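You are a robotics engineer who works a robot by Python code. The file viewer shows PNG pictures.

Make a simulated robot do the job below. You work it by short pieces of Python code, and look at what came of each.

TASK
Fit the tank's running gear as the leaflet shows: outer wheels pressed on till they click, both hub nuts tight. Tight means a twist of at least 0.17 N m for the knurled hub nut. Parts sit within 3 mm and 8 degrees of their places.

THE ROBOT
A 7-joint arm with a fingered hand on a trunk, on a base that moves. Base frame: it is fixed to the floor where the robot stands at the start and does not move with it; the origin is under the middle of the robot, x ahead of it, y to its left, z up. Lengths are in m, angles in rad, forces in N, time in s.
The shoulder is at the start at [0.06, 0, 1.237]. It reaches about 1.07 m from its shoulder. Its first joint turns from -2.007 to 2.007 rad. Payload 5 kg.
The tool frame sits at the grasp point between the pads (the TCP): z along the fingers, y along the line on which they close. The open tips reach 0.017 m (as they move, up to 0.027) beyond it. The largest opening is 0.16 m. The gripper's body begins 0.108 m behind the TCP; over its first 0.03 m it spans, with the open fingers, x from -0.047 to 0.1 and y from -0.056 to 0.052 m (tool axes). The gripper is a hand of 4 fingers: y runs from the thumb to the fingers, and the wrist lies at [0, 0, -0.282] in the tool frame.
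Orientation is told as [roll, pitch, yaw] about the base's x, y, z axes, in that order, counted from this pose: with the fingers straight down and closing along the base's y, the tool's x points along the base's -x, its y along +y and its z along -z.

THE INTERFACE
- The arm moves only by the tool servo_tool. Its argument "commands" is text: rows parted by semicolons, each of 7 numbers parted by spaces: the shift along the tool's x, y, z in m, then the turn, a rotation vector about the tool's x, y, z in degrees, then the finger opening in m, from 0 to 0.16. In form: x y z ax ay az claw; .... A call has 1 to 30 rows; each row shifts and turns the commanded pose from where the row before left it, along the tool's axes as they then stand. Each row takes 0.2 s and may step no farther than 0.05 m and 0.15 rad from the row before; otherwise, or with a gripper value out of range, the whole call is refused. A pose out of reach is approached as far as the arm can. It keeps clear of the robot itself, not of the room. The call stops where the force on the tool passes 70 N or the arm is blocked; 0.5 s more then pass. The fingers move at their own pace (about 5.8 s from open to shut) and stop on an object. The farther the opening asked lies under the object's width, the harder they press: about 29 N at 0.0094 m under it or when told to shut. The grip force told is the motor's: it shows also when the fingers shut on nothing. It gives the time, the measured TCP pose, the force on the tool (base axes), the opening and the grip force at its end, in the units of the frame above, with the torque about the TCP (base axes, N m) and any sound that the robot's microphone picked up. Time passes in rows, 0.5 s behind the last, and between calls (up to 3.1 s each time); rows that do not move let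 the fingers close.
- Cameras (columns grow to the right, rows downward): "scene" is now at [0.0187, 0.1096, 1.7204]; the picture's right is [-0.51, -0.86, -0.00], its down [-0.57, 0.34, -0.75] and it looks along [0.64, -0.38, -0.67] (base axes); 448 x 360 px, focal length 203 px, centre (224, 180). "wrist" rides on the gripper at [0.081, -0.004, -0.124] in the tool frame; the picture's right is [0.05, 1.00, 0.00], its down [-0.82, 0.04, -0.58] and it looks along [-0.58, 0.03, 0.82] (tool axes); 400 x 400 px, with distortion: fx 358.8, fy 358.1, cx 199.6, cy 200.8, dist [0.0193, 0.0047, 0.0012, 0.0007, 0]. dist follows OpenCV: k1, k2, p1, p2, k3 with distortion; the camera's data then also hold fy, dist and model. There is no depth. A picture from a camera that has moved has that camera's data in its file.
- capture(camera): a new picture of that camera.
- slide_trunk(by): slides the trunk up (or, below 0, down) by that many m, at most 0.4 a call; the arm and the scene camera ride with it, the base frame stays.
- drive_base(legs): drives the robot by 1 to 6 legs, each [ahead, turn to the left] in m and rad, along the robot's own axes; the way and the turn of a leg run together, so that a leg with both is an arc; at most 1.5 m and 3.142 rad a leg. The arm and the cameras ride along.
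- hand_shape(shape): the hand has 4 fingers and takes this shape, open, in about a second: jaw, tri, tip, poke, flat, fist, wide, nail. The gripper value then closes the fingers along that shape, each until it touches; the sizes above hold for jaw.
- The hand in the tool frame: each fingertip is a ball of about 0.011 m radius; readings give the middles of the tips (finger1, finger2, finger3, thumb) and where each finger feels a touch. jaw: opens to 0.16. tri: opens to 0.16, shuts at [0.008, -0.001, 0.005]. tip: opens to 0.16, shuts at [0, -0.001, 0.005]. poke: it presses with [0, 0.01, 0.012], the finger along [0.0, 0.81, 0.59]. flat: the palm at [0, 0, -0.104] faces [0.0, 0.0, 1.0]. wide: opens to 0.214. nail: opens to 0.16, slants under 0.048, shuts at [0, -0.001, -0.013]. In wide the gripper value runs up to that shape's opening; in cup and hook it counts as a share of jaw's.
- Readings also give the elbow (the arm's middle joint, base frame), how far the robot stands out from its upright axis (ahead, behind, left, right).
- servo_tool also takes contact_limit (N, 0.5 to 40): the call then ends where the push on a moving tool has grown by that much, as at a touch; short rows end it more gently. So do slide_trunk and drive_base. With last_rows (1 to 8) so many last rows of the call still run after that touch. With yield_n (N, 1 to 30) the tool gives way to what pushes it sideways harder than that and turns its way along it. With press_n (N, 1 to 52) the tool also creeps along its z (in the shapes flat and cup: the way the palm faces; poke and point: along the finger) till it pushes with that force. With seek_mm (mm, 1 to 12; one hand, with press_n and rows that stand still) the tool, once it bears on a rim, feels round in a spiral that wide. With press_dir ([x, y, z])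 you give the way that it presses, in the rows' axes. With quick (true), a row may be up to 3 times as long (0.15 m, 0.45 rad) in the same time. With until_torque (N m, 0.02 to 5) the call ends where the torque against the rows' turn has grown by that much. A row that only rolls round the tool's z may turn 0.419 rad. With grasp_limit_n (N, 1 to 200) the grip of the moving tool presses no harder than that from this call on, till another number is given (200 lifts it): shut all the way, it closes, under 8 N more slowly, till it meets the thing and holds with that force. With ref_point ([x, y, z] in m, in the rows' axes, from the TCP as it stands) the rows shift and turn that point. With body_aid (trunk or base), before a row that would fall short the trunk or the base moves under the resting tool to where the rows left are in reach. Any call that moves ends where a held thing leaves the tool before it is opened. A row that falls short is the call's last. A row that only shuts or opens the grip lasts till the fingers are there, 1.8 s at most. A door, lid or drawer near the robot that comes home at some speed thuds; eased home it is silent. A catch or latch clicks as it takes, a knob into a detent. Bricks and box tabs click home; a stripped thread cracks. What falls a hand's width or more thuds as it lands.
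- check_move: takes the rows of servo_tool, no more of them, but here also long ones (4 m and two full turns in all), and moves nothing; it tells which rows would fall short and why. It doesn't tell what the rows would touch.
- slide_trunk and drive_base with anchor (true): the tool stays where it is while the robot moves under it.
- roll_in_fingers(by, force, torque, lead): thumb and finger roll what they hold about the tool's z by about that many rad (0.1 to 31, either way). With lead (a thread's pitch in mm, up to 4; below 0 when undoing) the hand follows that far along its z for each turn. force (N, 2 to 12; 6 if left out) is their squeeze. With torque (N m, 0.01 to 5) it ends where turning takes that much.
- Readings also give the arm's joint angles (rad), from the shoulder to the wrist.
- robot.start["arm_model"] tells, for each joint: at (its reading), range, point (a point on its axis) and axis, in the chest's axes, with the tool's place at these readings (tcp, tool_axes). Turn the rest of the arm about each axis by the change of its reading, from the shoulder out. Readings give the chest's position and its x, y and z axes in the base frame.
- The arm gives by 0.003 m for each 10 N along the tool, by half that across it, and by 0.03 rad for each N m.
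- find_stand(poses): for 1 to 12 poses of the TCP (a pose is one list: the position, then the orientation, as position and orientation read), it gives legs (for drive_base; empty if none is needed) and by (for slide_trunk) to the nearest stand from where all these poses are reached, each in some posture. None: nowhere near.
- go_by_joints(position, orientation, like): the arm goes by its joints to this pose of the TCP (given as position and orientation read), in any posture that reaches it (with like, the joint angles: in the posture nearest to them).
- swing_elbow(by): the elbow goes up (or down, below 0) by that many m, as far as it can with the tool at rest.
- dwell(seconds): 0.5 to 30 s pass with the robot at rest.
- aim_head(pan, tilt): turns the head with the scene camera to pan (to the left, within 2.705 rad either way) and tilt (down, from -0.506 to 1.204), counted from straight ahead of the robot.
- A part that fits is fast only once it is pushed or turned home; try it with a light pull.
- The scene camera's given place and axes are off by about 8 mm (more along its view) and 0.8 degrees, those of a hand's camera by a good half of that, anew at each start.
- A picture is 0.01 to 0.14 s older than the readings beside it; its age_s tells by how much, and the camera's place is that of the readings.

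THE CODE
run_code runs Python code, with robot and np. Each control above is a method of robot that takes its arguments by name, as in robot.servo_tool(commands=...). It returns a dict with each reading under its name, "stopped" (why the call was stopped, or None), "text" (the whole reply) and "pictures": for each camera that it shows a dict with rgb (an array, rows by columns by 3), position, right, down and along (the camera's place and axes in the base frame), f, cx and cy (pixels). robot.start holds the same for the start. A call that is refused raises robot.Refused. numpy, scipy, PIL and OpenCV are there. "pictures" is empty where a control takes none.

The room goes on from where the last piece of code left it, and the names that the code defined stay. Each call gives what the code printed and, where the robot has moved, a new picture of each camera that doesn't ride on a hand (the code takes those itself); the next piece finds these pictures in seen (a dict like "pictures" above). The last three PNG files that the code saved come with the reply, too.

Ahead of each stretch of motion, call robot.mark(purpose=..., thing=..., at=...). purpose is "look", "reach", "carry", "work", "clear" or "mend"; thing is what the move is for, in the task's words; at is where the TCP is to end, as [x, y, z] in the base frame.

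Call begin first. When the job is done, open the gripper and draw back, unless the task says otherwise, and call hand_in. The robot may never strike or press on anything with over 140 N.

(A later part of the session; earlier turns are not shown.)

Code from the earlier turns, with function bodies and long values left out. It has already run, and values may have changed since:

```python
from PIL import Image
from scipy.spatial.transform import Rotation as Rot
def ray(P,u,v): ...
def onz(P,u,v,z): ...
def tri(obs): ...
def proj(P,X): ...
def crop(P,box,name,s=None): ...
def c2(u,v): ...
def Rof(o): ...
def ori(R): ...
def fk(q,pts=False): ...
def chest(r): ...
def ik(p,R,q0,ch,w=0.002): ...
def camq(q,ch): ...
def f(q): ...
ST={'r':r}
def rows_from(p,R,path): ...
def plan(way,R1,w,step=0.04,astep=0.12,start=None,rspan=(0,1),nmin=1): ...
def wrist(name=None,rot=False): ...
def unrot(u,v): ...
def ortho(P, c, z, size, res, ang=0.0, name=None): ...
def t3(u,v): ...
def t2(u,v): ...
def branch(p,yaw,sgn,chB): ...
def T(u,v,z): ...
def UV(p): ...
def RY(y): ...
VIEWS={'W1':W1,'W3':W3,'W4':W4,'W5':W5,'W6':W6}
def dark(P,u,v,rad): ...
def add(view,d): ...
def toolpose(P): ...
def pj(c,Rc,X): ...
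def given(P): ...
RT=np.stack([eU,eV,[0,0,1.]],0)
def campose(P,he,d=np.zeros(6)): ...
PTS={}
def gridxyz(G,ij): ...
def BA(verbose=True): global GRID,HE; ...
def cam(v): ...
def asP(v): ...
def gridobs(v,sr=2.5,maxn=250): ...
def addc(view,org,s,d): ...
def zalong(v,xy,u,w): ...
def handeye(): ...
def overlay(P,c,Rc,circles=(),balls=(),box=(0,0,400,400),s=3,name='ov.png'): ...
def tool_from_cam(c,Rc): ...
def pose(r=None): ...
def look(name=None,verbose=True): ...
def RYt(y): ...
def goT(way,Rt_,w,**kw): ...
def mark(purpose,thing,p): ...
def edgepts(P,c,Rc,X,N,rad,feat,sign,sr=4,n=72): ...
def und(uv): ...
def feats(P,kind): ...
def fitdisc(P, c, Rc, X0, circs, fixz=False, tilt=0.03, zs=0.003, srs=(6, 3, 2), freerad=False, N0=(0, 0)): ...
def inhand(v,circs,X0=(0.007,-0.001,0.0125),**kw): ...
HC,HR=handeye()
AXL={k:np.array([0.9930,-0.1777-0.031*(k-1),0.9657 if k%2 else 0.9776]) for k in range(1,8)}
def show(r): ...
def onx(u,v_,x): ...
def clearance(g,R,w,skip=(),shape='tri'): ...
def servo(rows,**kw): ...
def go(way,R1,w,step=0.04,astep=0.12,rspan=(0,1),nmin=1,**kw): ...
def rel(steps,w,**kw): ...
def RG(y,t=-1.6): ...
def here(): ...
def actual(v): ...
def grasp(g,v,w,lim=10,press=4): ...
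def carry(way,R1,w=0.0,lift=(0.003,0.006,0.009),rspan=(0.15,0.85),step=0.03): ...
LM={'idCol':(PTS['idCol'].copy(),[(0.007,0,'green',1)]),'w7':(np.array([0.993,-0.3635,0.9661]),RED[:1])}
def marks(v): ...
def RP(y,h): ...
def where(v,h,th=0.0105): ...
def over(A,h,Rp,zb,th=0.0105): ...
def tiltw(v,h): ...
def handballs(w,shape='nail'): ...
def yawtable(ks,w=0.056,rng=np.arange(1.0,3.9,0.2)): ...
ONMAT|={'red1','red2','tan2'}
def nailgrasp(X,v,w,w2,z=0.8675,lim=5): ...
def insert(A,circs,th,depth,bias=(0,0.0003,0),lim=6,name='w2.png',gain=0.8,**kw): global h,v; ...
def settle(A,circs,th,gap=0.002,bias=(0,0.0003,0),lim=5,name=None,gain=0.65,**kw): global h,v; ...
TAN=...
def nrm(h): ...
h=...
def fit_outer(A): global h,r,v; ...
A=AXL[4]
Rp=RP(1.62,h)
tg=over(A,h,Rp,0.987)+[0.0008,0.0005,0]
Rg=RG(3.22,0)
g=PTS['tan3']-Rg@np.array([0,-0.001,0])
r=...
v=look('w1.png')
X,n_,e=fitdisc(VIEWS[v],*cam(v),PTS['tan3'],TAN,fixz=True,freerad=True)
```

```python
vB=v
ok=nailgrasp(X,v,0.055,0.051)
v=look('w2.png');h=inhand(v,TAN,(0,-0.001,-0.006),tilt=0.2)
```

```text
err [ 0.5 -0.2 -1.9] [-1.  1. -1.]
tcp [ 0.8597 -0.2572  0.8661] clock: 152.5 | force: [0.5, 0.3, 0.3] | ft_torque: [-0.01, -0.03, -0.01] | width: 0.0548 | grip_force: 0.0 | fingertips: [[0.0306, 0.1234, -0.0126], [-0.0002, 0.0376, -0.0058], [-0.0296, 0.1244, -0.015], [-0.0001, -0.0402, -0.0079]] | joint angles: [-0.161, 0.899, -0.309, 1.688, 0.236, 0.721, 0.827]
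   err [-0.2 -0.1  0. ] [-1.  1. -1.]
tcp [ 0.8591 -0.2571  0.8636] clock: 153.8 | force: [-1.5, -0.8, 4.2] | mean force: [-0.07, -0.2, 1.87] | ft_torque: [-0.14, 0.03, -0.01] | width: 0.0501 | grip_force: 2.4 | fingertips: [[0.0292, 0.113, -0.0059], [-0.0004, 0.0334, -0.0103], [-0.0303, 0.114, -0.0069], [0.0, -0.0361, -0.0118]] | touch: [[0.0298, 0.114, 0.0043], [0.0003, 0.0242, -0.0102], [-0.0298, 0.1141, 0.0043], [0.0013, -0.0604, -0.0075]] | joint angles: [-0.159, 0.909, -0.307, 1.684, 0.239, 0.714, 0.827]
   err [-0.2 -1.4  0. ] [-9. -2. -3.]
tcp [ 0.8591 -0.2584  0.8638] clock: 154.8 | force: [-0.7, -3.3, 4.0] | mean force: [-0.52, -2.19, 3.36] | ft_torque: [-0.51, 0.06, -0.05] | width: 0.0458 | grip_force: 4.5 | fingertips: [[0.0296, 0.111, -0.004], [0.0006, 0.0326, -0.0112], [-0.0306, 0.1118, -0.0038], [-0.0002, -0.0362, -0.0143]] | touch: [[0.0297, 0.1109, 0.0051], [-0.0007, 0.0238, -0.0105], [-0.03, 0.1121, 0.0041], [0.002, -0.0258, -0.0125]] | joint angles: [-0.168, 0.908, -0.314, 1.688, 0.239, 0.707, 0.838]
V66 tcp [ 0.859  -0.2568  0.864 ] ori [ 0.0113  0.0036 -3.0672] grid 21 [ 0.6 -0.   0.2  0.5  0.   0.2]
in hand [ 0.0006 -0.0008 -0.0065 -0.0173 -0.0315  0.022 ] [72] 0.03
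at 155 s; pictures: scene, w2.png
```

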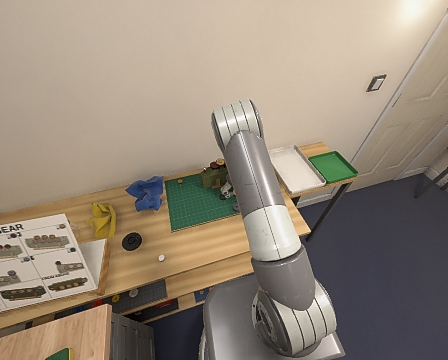

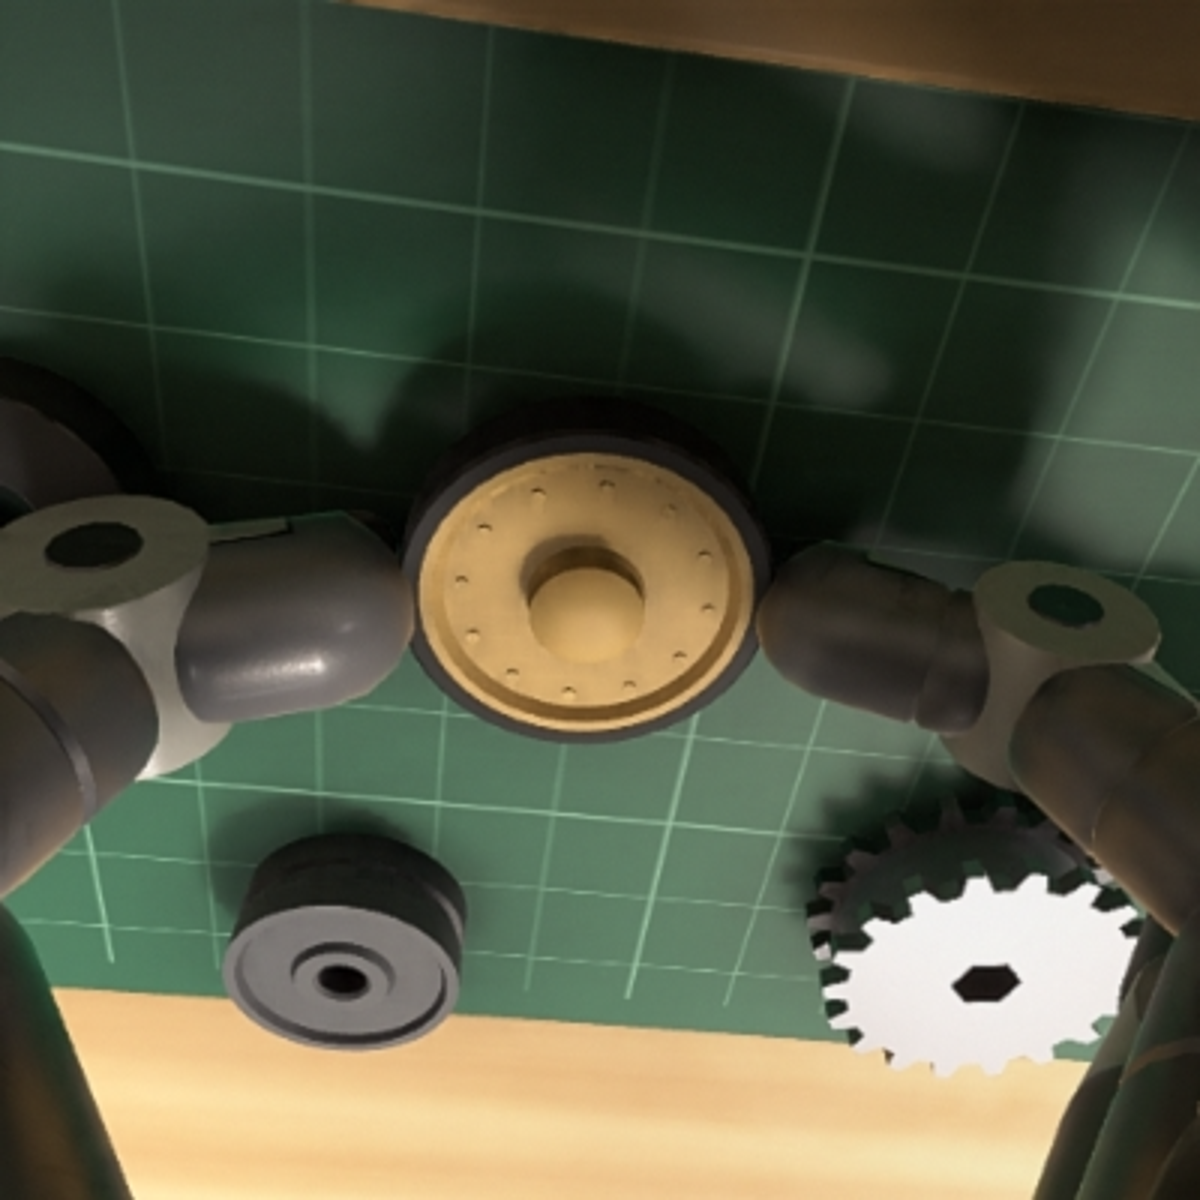

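```python
ONMAT.discard('tan3')
A=AXL[6];Rp=RP(1.62,h);tg=over(A,h,Rp,0.987)+[0.001,0.0005,0]
mark('carry','tan outer wheel',over(A,h,Rp,0.9686))
r=carry([here()+[0.001,-0.004,0.085],(0.885,-0.275,1.018),(0.96,-0.317,1.028),tg+[0,0,0.016],tg],Rp,lift=(0.004,0.008,0.01),step=0.035,rspan=(0.22,0.95))
print(fit_outer(A))
```

```text
err [-0.   1.3 -1.6] [3. 3. 6.]
tcp [ 0.993  -0.3305  0.9894] clock: 160.7 | force: [-0.8, 0.5, -0.3] | ft_torque: [-0.01, -0.02, 0.0] | width: 0.0459 | grip_force: 5.3 | fingertips: [[0.03, 0.0998, 0.0021], [0.0, 0.0323, -0.0128], [-0.0293, 0.1106, -0.0035], [-0.0002, -0.0362, -0.0143]] | touch: [-, [-0.0011, 0.024, -0.0106], -, [0.0024, -0.0251, -0.0139]] | joint angles: [-0.201, 1.15, -0.764, 0.979, 0.262, 1.503, 2.114]
V67 tcp [ 0.9921 -0.3307  0.9901] ori [0.0335 0.0157 1.6268] grid 202 [-0.9  0.1  0.5 -1.   0.1 -0.3]
in hand [ 0.0007 -0.0012 -0.007  -0.0189 -0.026   0.022 ] [72] 0.026
offset [0.4875 1.5899 8.9656] [ 0.4413 -0.1601]
   t2 [0.17 0.36] 22.0 [72] 0.04
   t4 [0.15 0.36] 22.01 [70] 0.04
   err [ 1.1  0.6 -2.4] [3. 2. 5.]
tcp [ 0.9937 -0.3318  0.9814] clock: 161.8 | force: [0.3, -0.4, 0.7] | ft_torque: [-0.03, 0.0, -0.01] | width: 0.0459 | grip_force: 5.6 | fingertips: [[0.03, 0.0998, 0.0021], [0.0, 0.0323, -0.0128], [-0.0293, 0.1106, -0.0035], [-0.0002, -0.0362, -0.0143]] | touch: [-, [-0.0014, 0.024, -0.0115], -, [0.0019, -0.0248, -0.0132]] | joint angles: [-0.201, 1.157, -0.761, 0.986, 0.271, 1.487, 2.115]
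V68 tcp [ 0.991  -0.3315  0.9821] ori [0.0332 0.0144 1.6262] grid 185 [-1.3  0.6 -0.2 -0.8  0.1  1.3]
in hand [ 0.0007 -0.0012 -0.007  -0.0188 -0.026   0.022 ] [72] 0.027
offset [-0.6182  0.7435  1.0059] [ 0.4268 -0.2301]
   err [-0.6  0.9 -0. ] [2. 2. 4.]
tcp [ 0.9927 -0.3318  0.9739] clock: 163.3 | force: [-0.4, 1.5, 0.7] | ft_torque: [-0.03, 0.01, 0.0] | width: 0.0459 | grip_force: 4.9 | fingertips: [[0.03, 0.0998, 0.0021], [0.0, 0.0323, -0.0128], [-0.0293, 0.1106, -0.0035], [-0.0002, -0.0362, -0.0143]] | touch: [-, [-0.0012, 0.0236, -0.0128], -, [0.0019, -0.0256, -0.013]] | joint angles: [-0.197, 1.171, -0.757, 0.984, 0.281, 1.471, 2.119]
V69 tcp [ 0.9916 -0.3322  0.973 ] ori [0.033  0.0156 1.6269] grid 156 [-0.1 -0.2 -0.2 -0.7 -1.3 -1.2]
in hand [ 0.0005 -0.0012 -0.0073 -0.0264 -0.0259  0.022 ] [72] 0.026
offset [-0.034   0.3297 -7.8273] [ 0.4447 -0.5939]
   err [0.8 1.4 0. ] [ 0. -5.  6.]
tcp [ 0.994  -0.3311  0.9674] clock: 164.6 | force: [-1.7, 1.4, 8.8] | mean force: [-0.8, 0.68, 6.36] | ft_torque: [-0.03, -0.08, 0.06] | width: 0.0438 | grip_force: 12.2 | fingertips: [[0.0301, 0.095, 0.004], [-0.0001, 0.0322, -0.0127], [-0.0309, 0.1072, -0.0016], [0.0002, -0.0353, -0.0154]] | touch: [-, [-0.0009, 0.0243, -0.0133], -, [0.0009, -0.0249, -0.0149]] | joint angles: [-0.199, 1.175, -0.756, 0.99, 0.291, 1.456, 2.122] | heard: snap
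V70 tcp [ 0.9916 -0.3318  0.9689] ori [0.0281 0.0165 1.6272] grid 138 [-0.3 -0.2  0.3 -1.1 -0.5  0.7]
in hand [ 0.0006 -0.001  -0.0099 -0.0133 -0.0271  0.022 ] [66] 0.028
offset [-0.0326  0.5201 -9.3118] [0.0499 0.1871]
   err [ 0.8  0.9 -1.1] [-0.  0.  3.]
tcp [ 0.9942 -0.3314  0.9725] clock: 165.7 | force: [-1.7, 1.3, -3.3] | mean force: [-2.19, 1.95, -3.19] | ft_torque: [-0.04, -0.08, 0.02] | width: 0.0424 | grip_force: 11.8 | fingertips: [[0.0301, 0.095, 0.004], [-0.0004, 0.0316, -0.0116], [-0.0309, 0.1072, -0.0016], [-0.0003, -0.0347, -0.0146]] | touch: [-, [-0.001, 0.0243, -0.0112], -, [0.0025, -0.0249, -0.0132]] | joint angles: [-0.197, 1.173, -0.756, 0.983, 0.283, 1.47, 2.121]
V71 tcp [ 0.992  -0.332   0.9717] ori [0.0325 0.0152 1.6268] grid 149 [-0.1  0.3 -0.2 -0.3 -1.2  0.5]
in hand [ 0.0004 -0.0006 -0.0071 -0.013  -0.0332  0.022 ] [67] 0.024
offset [-0.1237  0.3815 -9.296 ] [-0.0476  0.121 ]
   err [-0.1  0.8 -0. ] [2. 2. 2.]
tcp [ 0.9934 -0.3314  0.9744] clock: 167.6 | force: [0.2, -0.4, -0.2] | ft_torque: [0.01, 0.01, -0.02] | width: 0.0555 | grip_force: 0.0 | fingertips: [[0.0305, 0.1228, -0.0154], [-0.0007, 0.0378, -0.0061], [-0.0305, 0.1211, -0.0109], [0.0002, -0.0398, -0.0085]] | joint angles: [-0.197, 1.171, -0.757, 0.979, 0.278, 1.477, 2.119]
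V72 tcp [ 0.9923 -0.3319  0.9747] ori [0.0334 0.0157 1.6264] grid 170 [-1.2  0.9  0.  -0.3 -0.1 -0.5]
(array([ 0.9929, -0.3322,  0.9788, -0.001 ,  0.0021,  0.022 ]), [72], np.float64(0.022112444734972286))
True
at 168 s; pictures: scene, w1.png, w2.png
```

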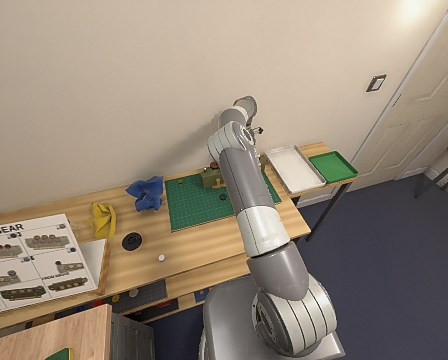

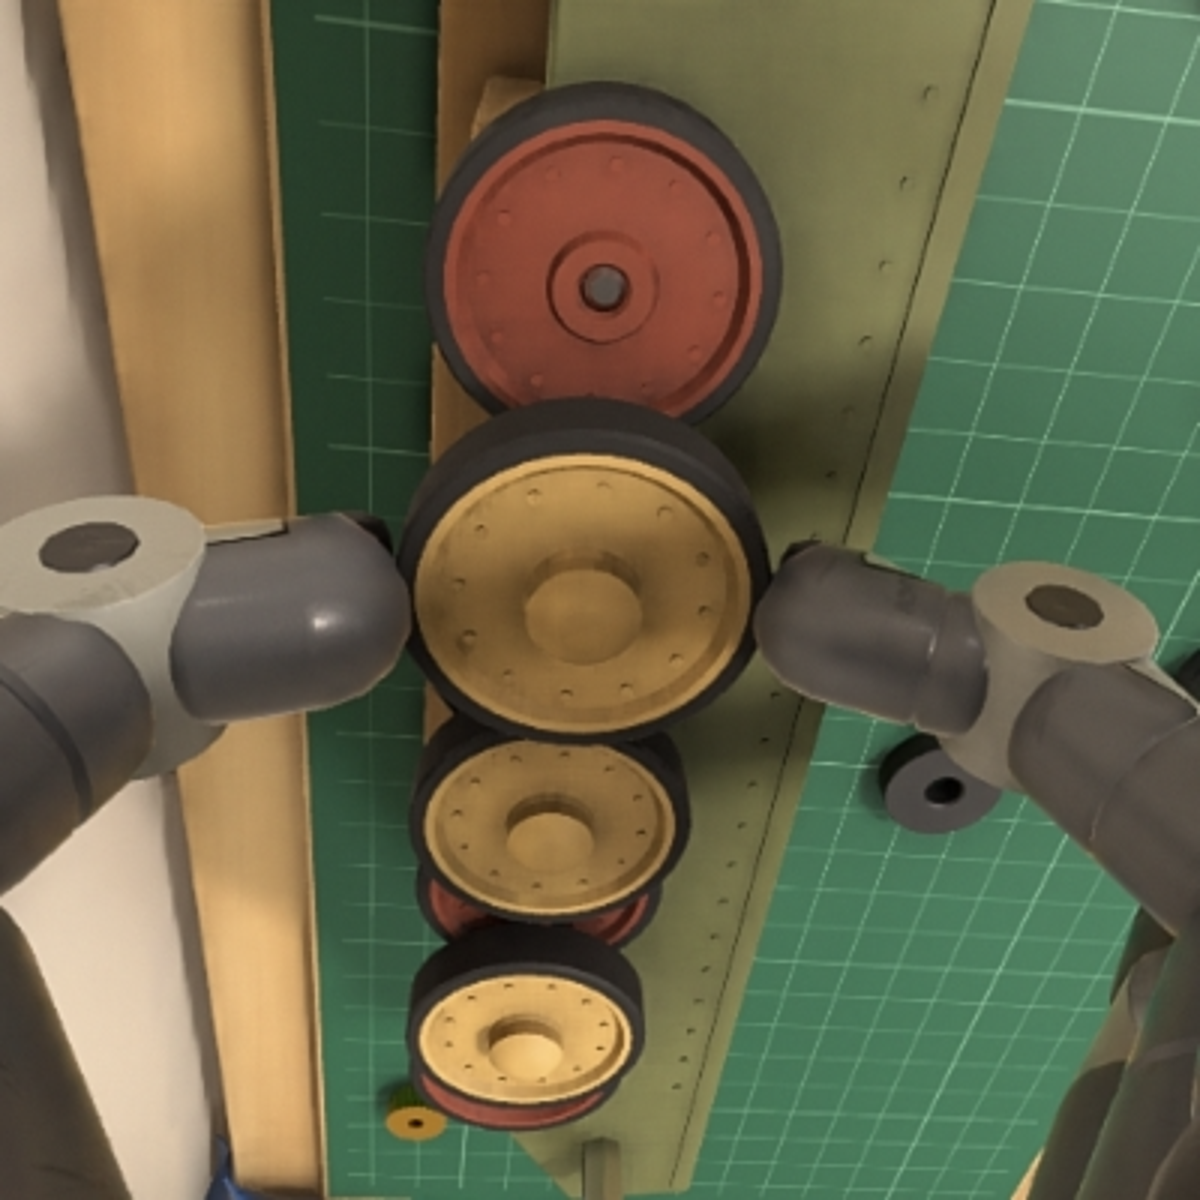

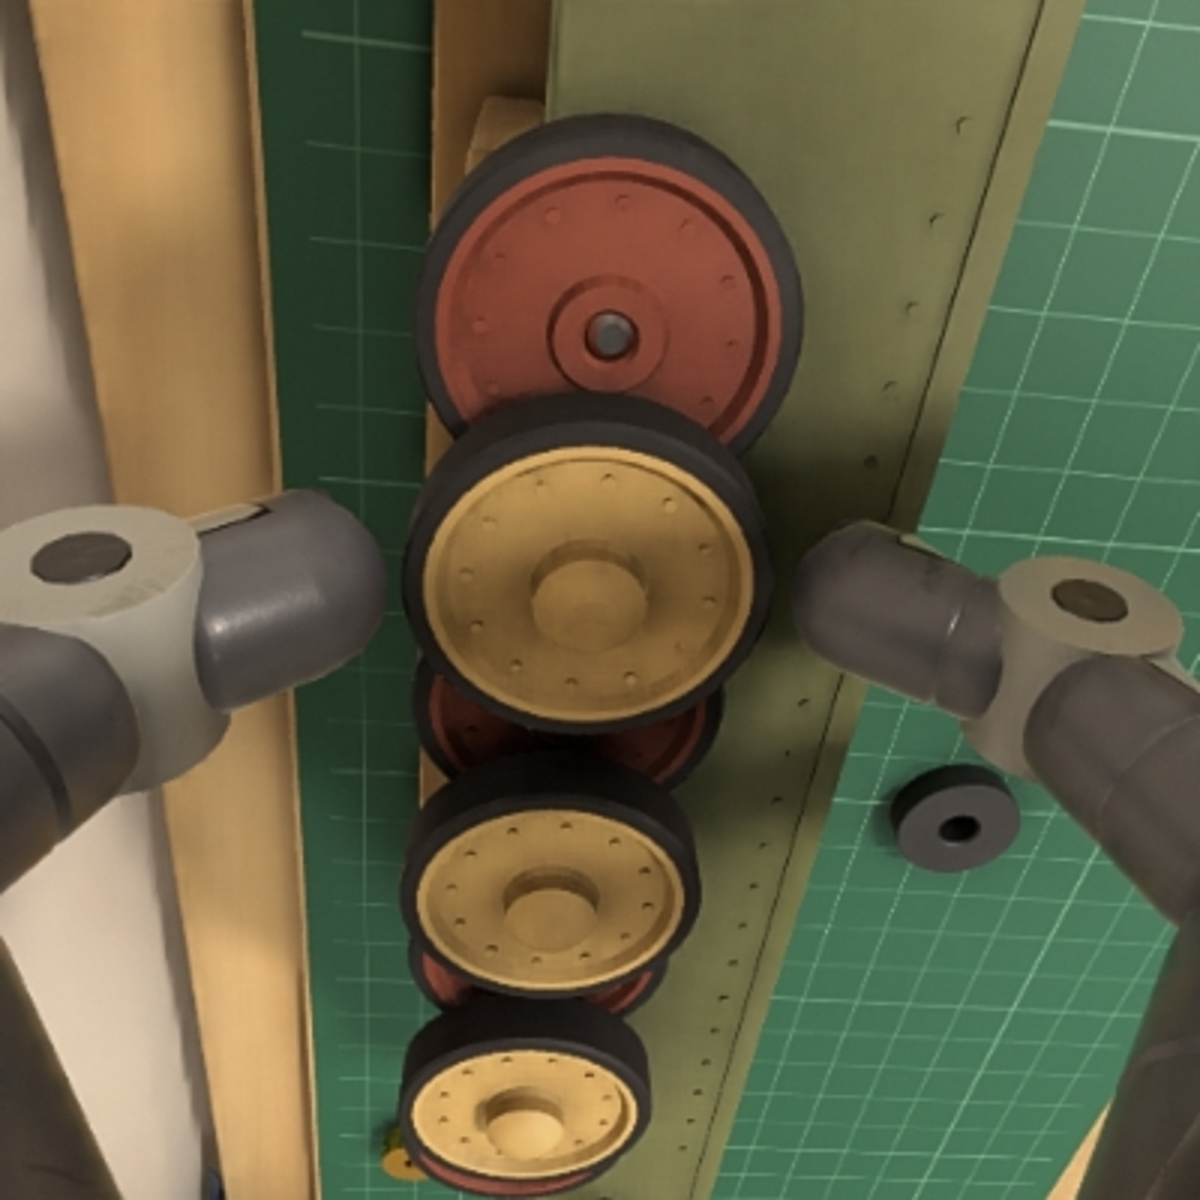

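```python
LM['t6']=(np.array([0.9929,-0.3323,0.9788]),TAN)
def tile(ims,nc,name):
    while len(ims)%nc: ims=ims+[0*ims[0]]
    Image.fromarray(np.vstack([np.hstack(ims[i:i+nc]) for i in range(0,len(ims),nc)])).save(name)
def oz(vv,c,z,size=0.024,res=0.00006,gain=1.0):
    im=np.clip(ortho(asP(vv),c,z,(size,size),res)*gain,0,255).astype(np.uint8);n=im.shape[0]//2
    im[n,::6]=(0,255,255);im[::6,n]=(0,255,255);return im
tile([oz(vv,(0.9675,-0.1208),z) for z in (0.9765,0.9875) for vv in ('W4','V43','V46','V51')],4,'o1.png')
tile([oz(vv,(0.7916,-0.3342),0.8738) for vv in ('W6','V12','V22','V24','V25','V26','V65','V66')],4,'o2.png')
tile([oz(vv,(0.8597,-0.1799),0.865,0.06,0.00015,1.5) for vv in ('W4','V43','V65','V72')]+[oz(vv,(0.7765,-0.2256),0.8712,0.06,0.00015,1.2) for vv in ('W4','W5','V26','V65')],4,'o3.png')
```

```text
at 168 s; pictures: o1.png, o2.png, o3.png
```

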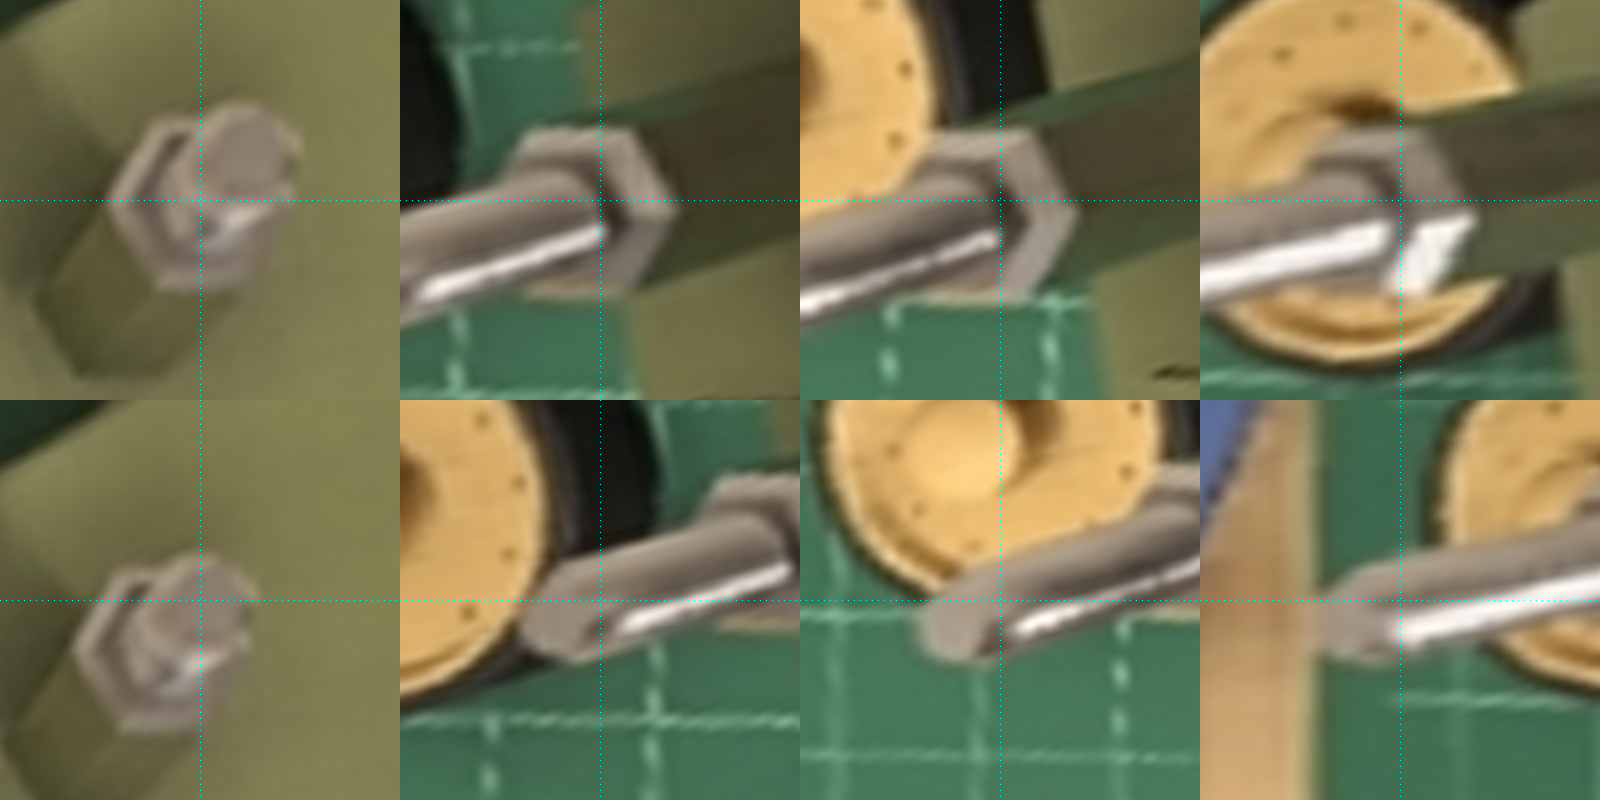

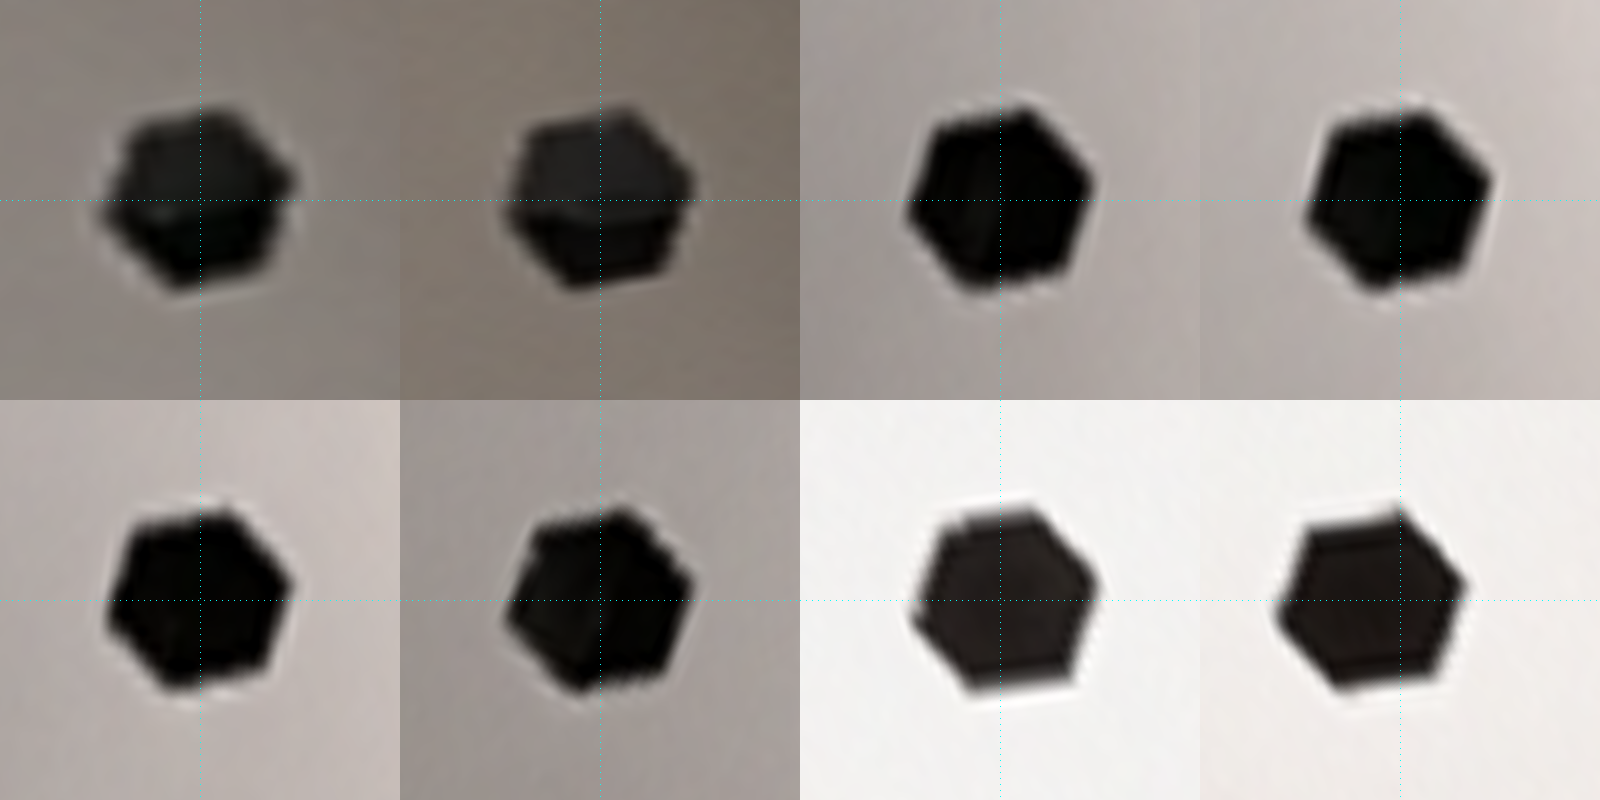

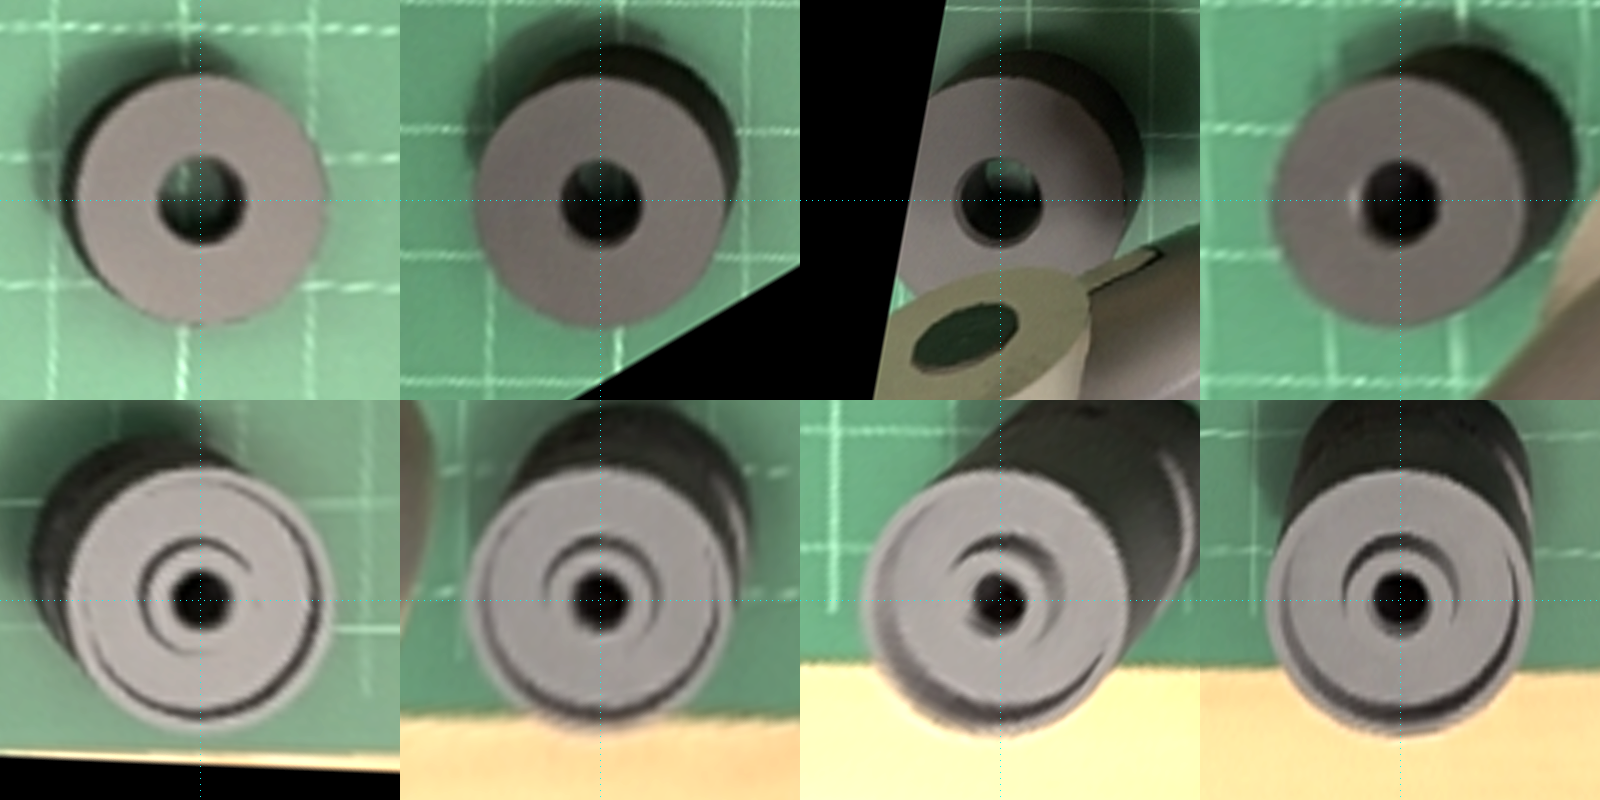

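```python
SP=np.array([0.9672,-0.1206,0.9895])
yawtable(['black'],0.046,np.arange(1.0,3.5,0.1))
```

```text
black ['1.0:2 box0_5', '1.1:-1 box0_5', '1.2:-4 box0_5', '1.3:-7 box3_5', '1.4:-14 box3_5', '1.5:-18 box3_5', '1.6:-18 box3_5', '1.7:-18 box3_5', '1.8:-18 box3_5', '1.9:-13 box3_5', '2.0:-7 idler11', '2.1:-3 idler8', '2.2:-11 idler8', '2.3:-12 idler8', '2.4:-12 idler8', '2.5:-11 idler8', '2.6:-3 idler8', '2.7:6 idler8', '2.8:7 box0_6', '2.9:3 sprk7', '3.0:2 sprk7', '3.1:7 sprk7', '3.2:7 box0_6', '3.3:4 box1_11', '3.4:-6 box1_11']
at 168 s; pictures: none, as the robot has not moved
```

```python
BLK=[(0.019,0,'r',-1),(0.0065,0,'r',1)]
Rg=RG(2.77,-0.5);g=PTS['black']-Rg@np.array([0,-0.001,0]);g[2]=0.863
mark('reach','black ring',g)
r=rel([(0,0,0.006),(0,0,0.012),(-0.002,0.002,0.014)],[0.055,0.055,0.055]) if False else None
def depart(way,R1,w0,w1,hold=4,**kw):
    rows,path=plan([RT.T@np.array(x,float) for x in way],RT.T@R1,w1,kw.get('step',0.03),0.14,start=ST['cmd'],rspan=kw.get('rspan',(0.15,0.7)),nmin=kw.get('nmin',1))
    rows=[' '.join(s.split()[:6]+['%.4f'%w0]) if i<hold else s for i,s in enumerate(rows)]
    for i in range(0,len(rows),30):
        r=servo(rows[i:i+30])
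        if r['stopped']:break
    show(r);return r
r=depart([here()+[0,0,0.03],(0.96,-0.295,1.028),(0.88,-0.205,1.015),g+[0,0,0.085],g+[0.0005,0.0005,0.018]],Rg,0.055,0.046)
v=look('w1.png')
X,n_,e=fitdisc(VIEWS[v],*cam(v),PTS['black'],BLK[1:],fixz=True,freerad=True);print(X,n_,e)
tile([oz(v,(0.8597,-0.1799),0.865,0.06,0.00015,1.5),oz(v,(0.7916,-0.3342),0.8738)],2,'o1.png')
```

```text
err [ 0.8 -0.4  0.9] [ 2.  1. -6.]
tcp [ 0.8606 -0.1807  0.8819] clock: 171.6 | force: [-0.3, -0.2, 0.3] | ft_torque: [0.0, 0.02, 0.02] | width: 0.047 | grip_force: 0.1 | fingertips: [[0.03, 0.1228, -0.0134], [0.0, 0.0329, -0.011], [-0.0305, 0.12, -0.0087], [-0.0001, -0.0362, -0.0147]] | joint angles: [-0.391, 0.888, -0.431, 1.717, 0.347, 0.77, 1.312]
V73 tcp [ 0.859  -0.1808  0.8819] ori [ 0.0083 -0.0018  2.7654] grid 89 [-0.  -0.4 -0.3  0.2 -0.4 -0.8]
[ 0.8592 -0.1801  0.865   0.1124  0.0867  0.0063] [72] 0.0895842889982357
at 172 s; pictures: scene, w1.png, o1.png
```

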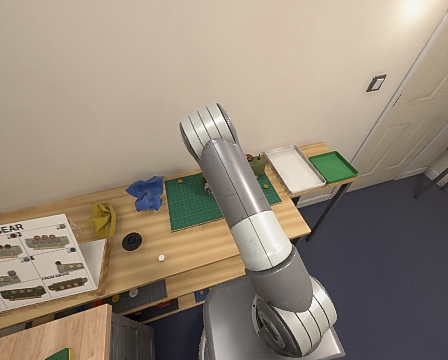

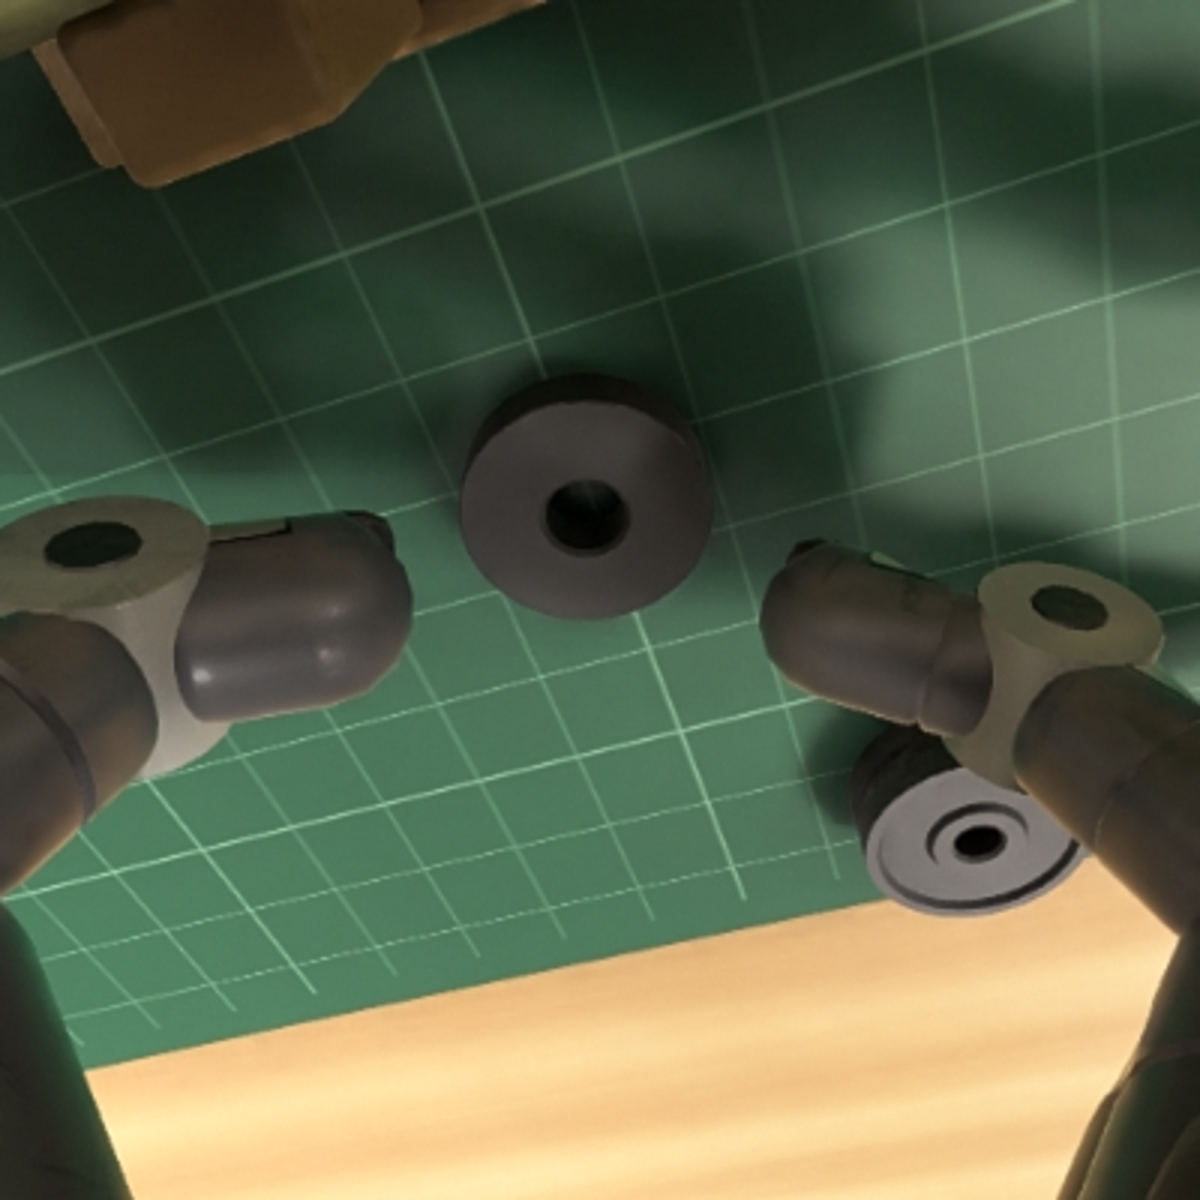

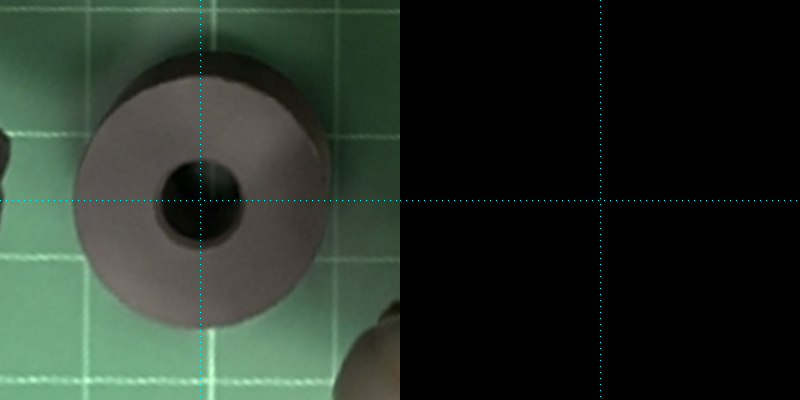

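```python
def feats(P,kind):
    im=P['rgb'].astype(float);R_,G_,B_=im[...,0],im[...,1],im[...,2]
    return {'r':R_,'rb':R_-0.7*B_,'g':im.mean(2),'green':G_-0.5*(R_+B_),'pur':R_+B_-1.2*G_,'b':B_,'yel':R_-B_}[kind]
BLK=[(0.019,0,'pur',-1)]
X,n_,e=fitdisc(VIEWS[v],*cam(v),PTS['black'],BLK,fixz=True,freerad=True);print(X,n_,e);BLK=[(X[5],0,'pur',-1)]
ok=nailgrasp([0.8594,-0.18,0.865],v,0.046,0.042,z=0.864)
v=look();h=inhand(v,BLK,(0,-0.001,-0.004),tilt=0.1)
def ovh(v,h,rads,name='w2.png',box=(120,110,280,270),s=7):
    N=nrm(h);a=np.cross([0,0,1.],N);Q=Rot.from_rotvec(a).as_matrix()
    overlay(VIEWS[v],Q.T@(HC-h[:3]),Q.T@HR,circles=[((0,0,dz),rr) for rr,dz in rads],box=box,s=s,name=name)
ovh(v,h,[(0.019,0),(0.007,0)])
```

```text
[ 0.8597 -0.18    0.865   0.004  -0.0145  0.0185] [54] 0.08237663351880198
   err [ 2.  -0.5 -0.8] [ 3.  2. -4.]
tcp [ 0.8617 -0.1809  0.8624] clock: 173.0 | force: [-0.3, -0.8, -0.1] | ft_torque: [0.03, -0.01, 0.01] | width: 0.047 | grip_force: 0.2 | fingertips: [[0.03, 0.1228, -0.0134], [0.0, 0.0329, -0.011], [-0.0305, 0.12, -0.0087], [-0.0001, -0.0362, -0.0147]] | joint angles: [-0.38, 0.925, -0.414, 1.705, 0.372, 0.738, 1.311]
   err [1. 0. 0.] [ 2. -0. -3.]
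tcp [ 0.861  -0.1804  0.8593] clock: 174.2 | force: [0.0, 0.2, 2.4] | mean force: [-0.08, 0.52, 2.44] | ft_torque: [-0.02, 0.01, 0.04] | width: 0.0414 | grip_force: 0.1 | fingertips: [[0.03, 0.1221, -0.012], [-0.0002, 0.0324, -0.0128], [-0.03, 0.1252, -0.0146], [-0.0003, -0.0338, -0.0141]] | touch: [-, [-0.0003, 0.0259, -0.0012], -, [-0.0002, -0.0341, -0.001]] | joint angles: [-0.377, 0.932, -0.41, 1.703, 0.377, 0.731, 1.311]
   err [ 1.  -1.9  0. ] [-11.   1.  -8.]
tcp [ 0.8611 -0.1823  0.8588] clock: 175.5 | force: [-2.1, -2.3, 5.4] | mean force: [-0.99, -1.19, 3.3] | ft_torque: [-0.46, 0.29, 0.0] | width: 0.0326 | grip_force: 5.0 | fingertips: [[0.0301, 0.1158, -0.0084], [-0.0001, 0.0263, -0.0124], [-0.0295, 0.1159, -0.0076], [0.0002, -0.0296, -0.0137]] | touch: [[0.0299, 0.1159, 0.0006], [-0.0015, 0.017, -0.0106], [-0.0297, 0.1163, 0.002], [0.0009, -0.0214, -0.0105]] | joint angles: [-0.387, 0.935, -0.422, 1.702, 0.37, 0.735, 1.323]
V74 tcp [ 0.8594 -0.1824  0.8595] ori [0.0196 0.001  2.7619] grid 78 [-0.3 -0.1  0.2 -0.3 -3.  -0.9]
in hand [-0.0002 -0.0013 -0.0055 -0.0092 -0.0166  0.0185] [56] 0.071
at 176 s; pictures: scene, w2.png
```

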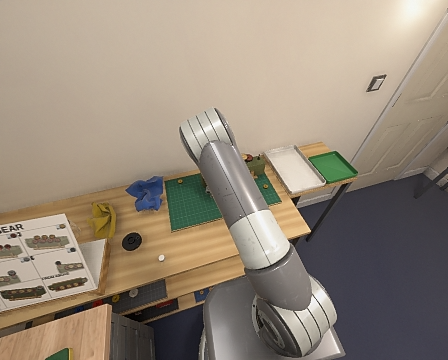

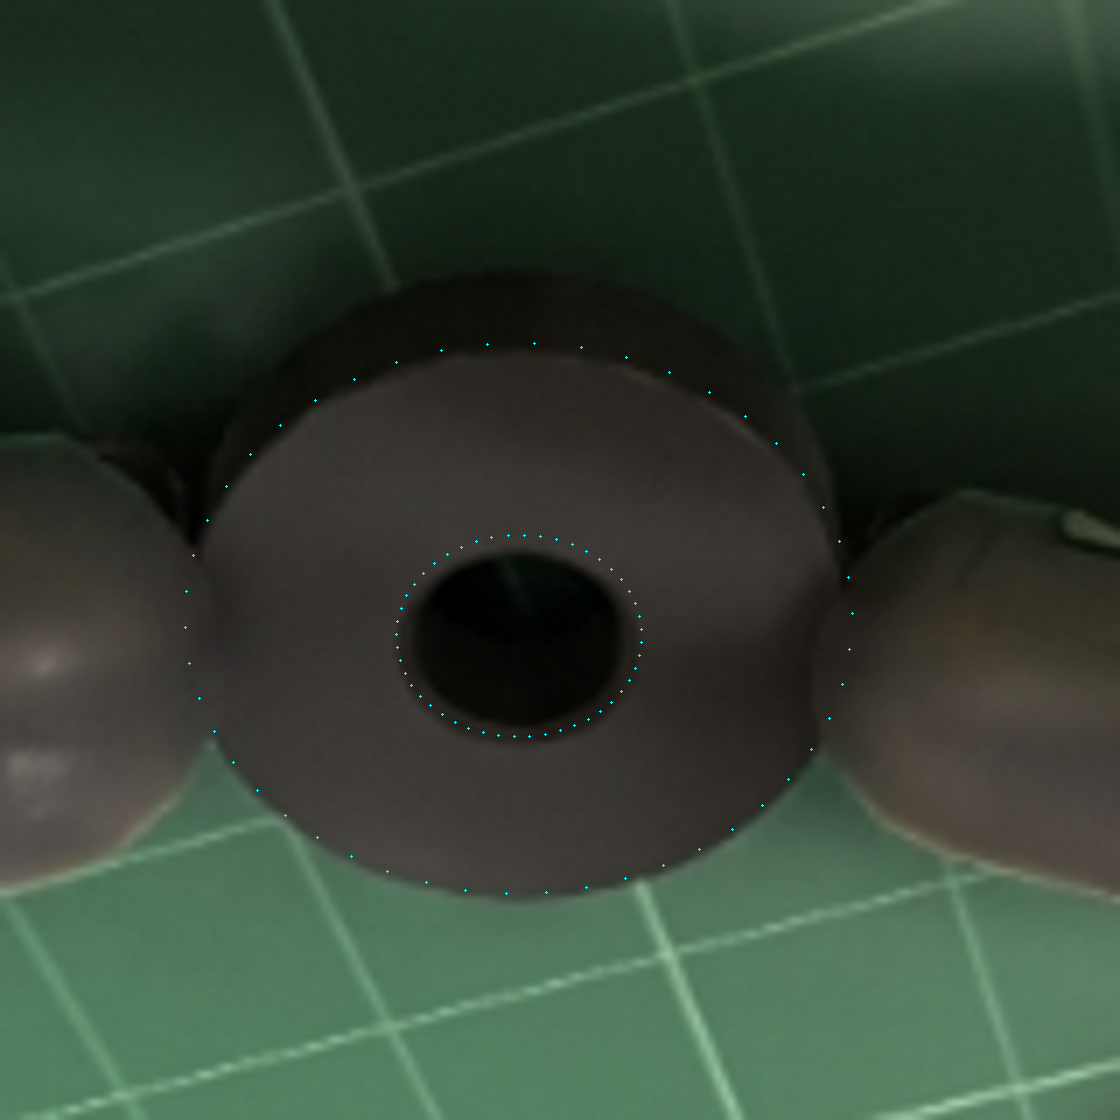

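```python
ONMAT.discard('black')
A=SP;Rp=RP(1.95,h);tg=over(A,h,Rp,0.998,0.009)+[0.001,0.0003,0]
mark('carry','black ring',over(A,h,Rp,0.951,0.009))
r=carry([here()+[0.001,0.003,0.085],(0.882,-0.167,1.018),(0.94,-0.135,1.03),tg+[0,0,0.014],tg],Rp,lift=(0.004,0.008,0.01),step=0.035,rspan=(0.3,0.95))
v=look('w1.png');h=inhand(v,BLK,h[:3],tilt=0.1);print('offset',(where(v,h,0.009)-A)*1000,tiltw(v,h));marks(v)
ovh(v,h,[(0.019,0),(0.007,0)])
```

```text
err [ 0.7  0.1 -0.8] [ 5. -2.  1.]
tcp [ 0.9677 -0.1209  1.0008] clock: 179.4 | force: [0.0, 0.7, -0.4] | ft_torque: [0.02, 0.0, 0.0] | width: 0.0322 | grip_force: 4.8 | fingertips: [[0.0306, 0.1018, 0.002], [-0.0001, 0.0263, -0.0124], [-0.0298, 0.1075, -0.0009], [0.0002, -0.0296, -0.0137]] | touch: [-, [-0.0002, 0.0182, -0.0109], -, [0.0007, -0.0196, -0.0107]] | joint angles: [-0.562, 0.991, -0.716, 1.262, 0.267, 1.333, 2.093]
V75 tcp [ 0.9659 -0.1203  1.0001] ori [0.0156 0.0058 1.952 ] grid 181 [-0.2 -0.5  0.2 -0.3  0.   0.9]
in hand [ 0.0039 -0.0016 -0.0076 -0.1535  0.0516  0.0185] [41] 0.093
offset [ 0.6512 -1.671   9.342 ] [ 6.6353 -6.3405]
at 179 s; pictures: scene, w1.png, w2.png
```

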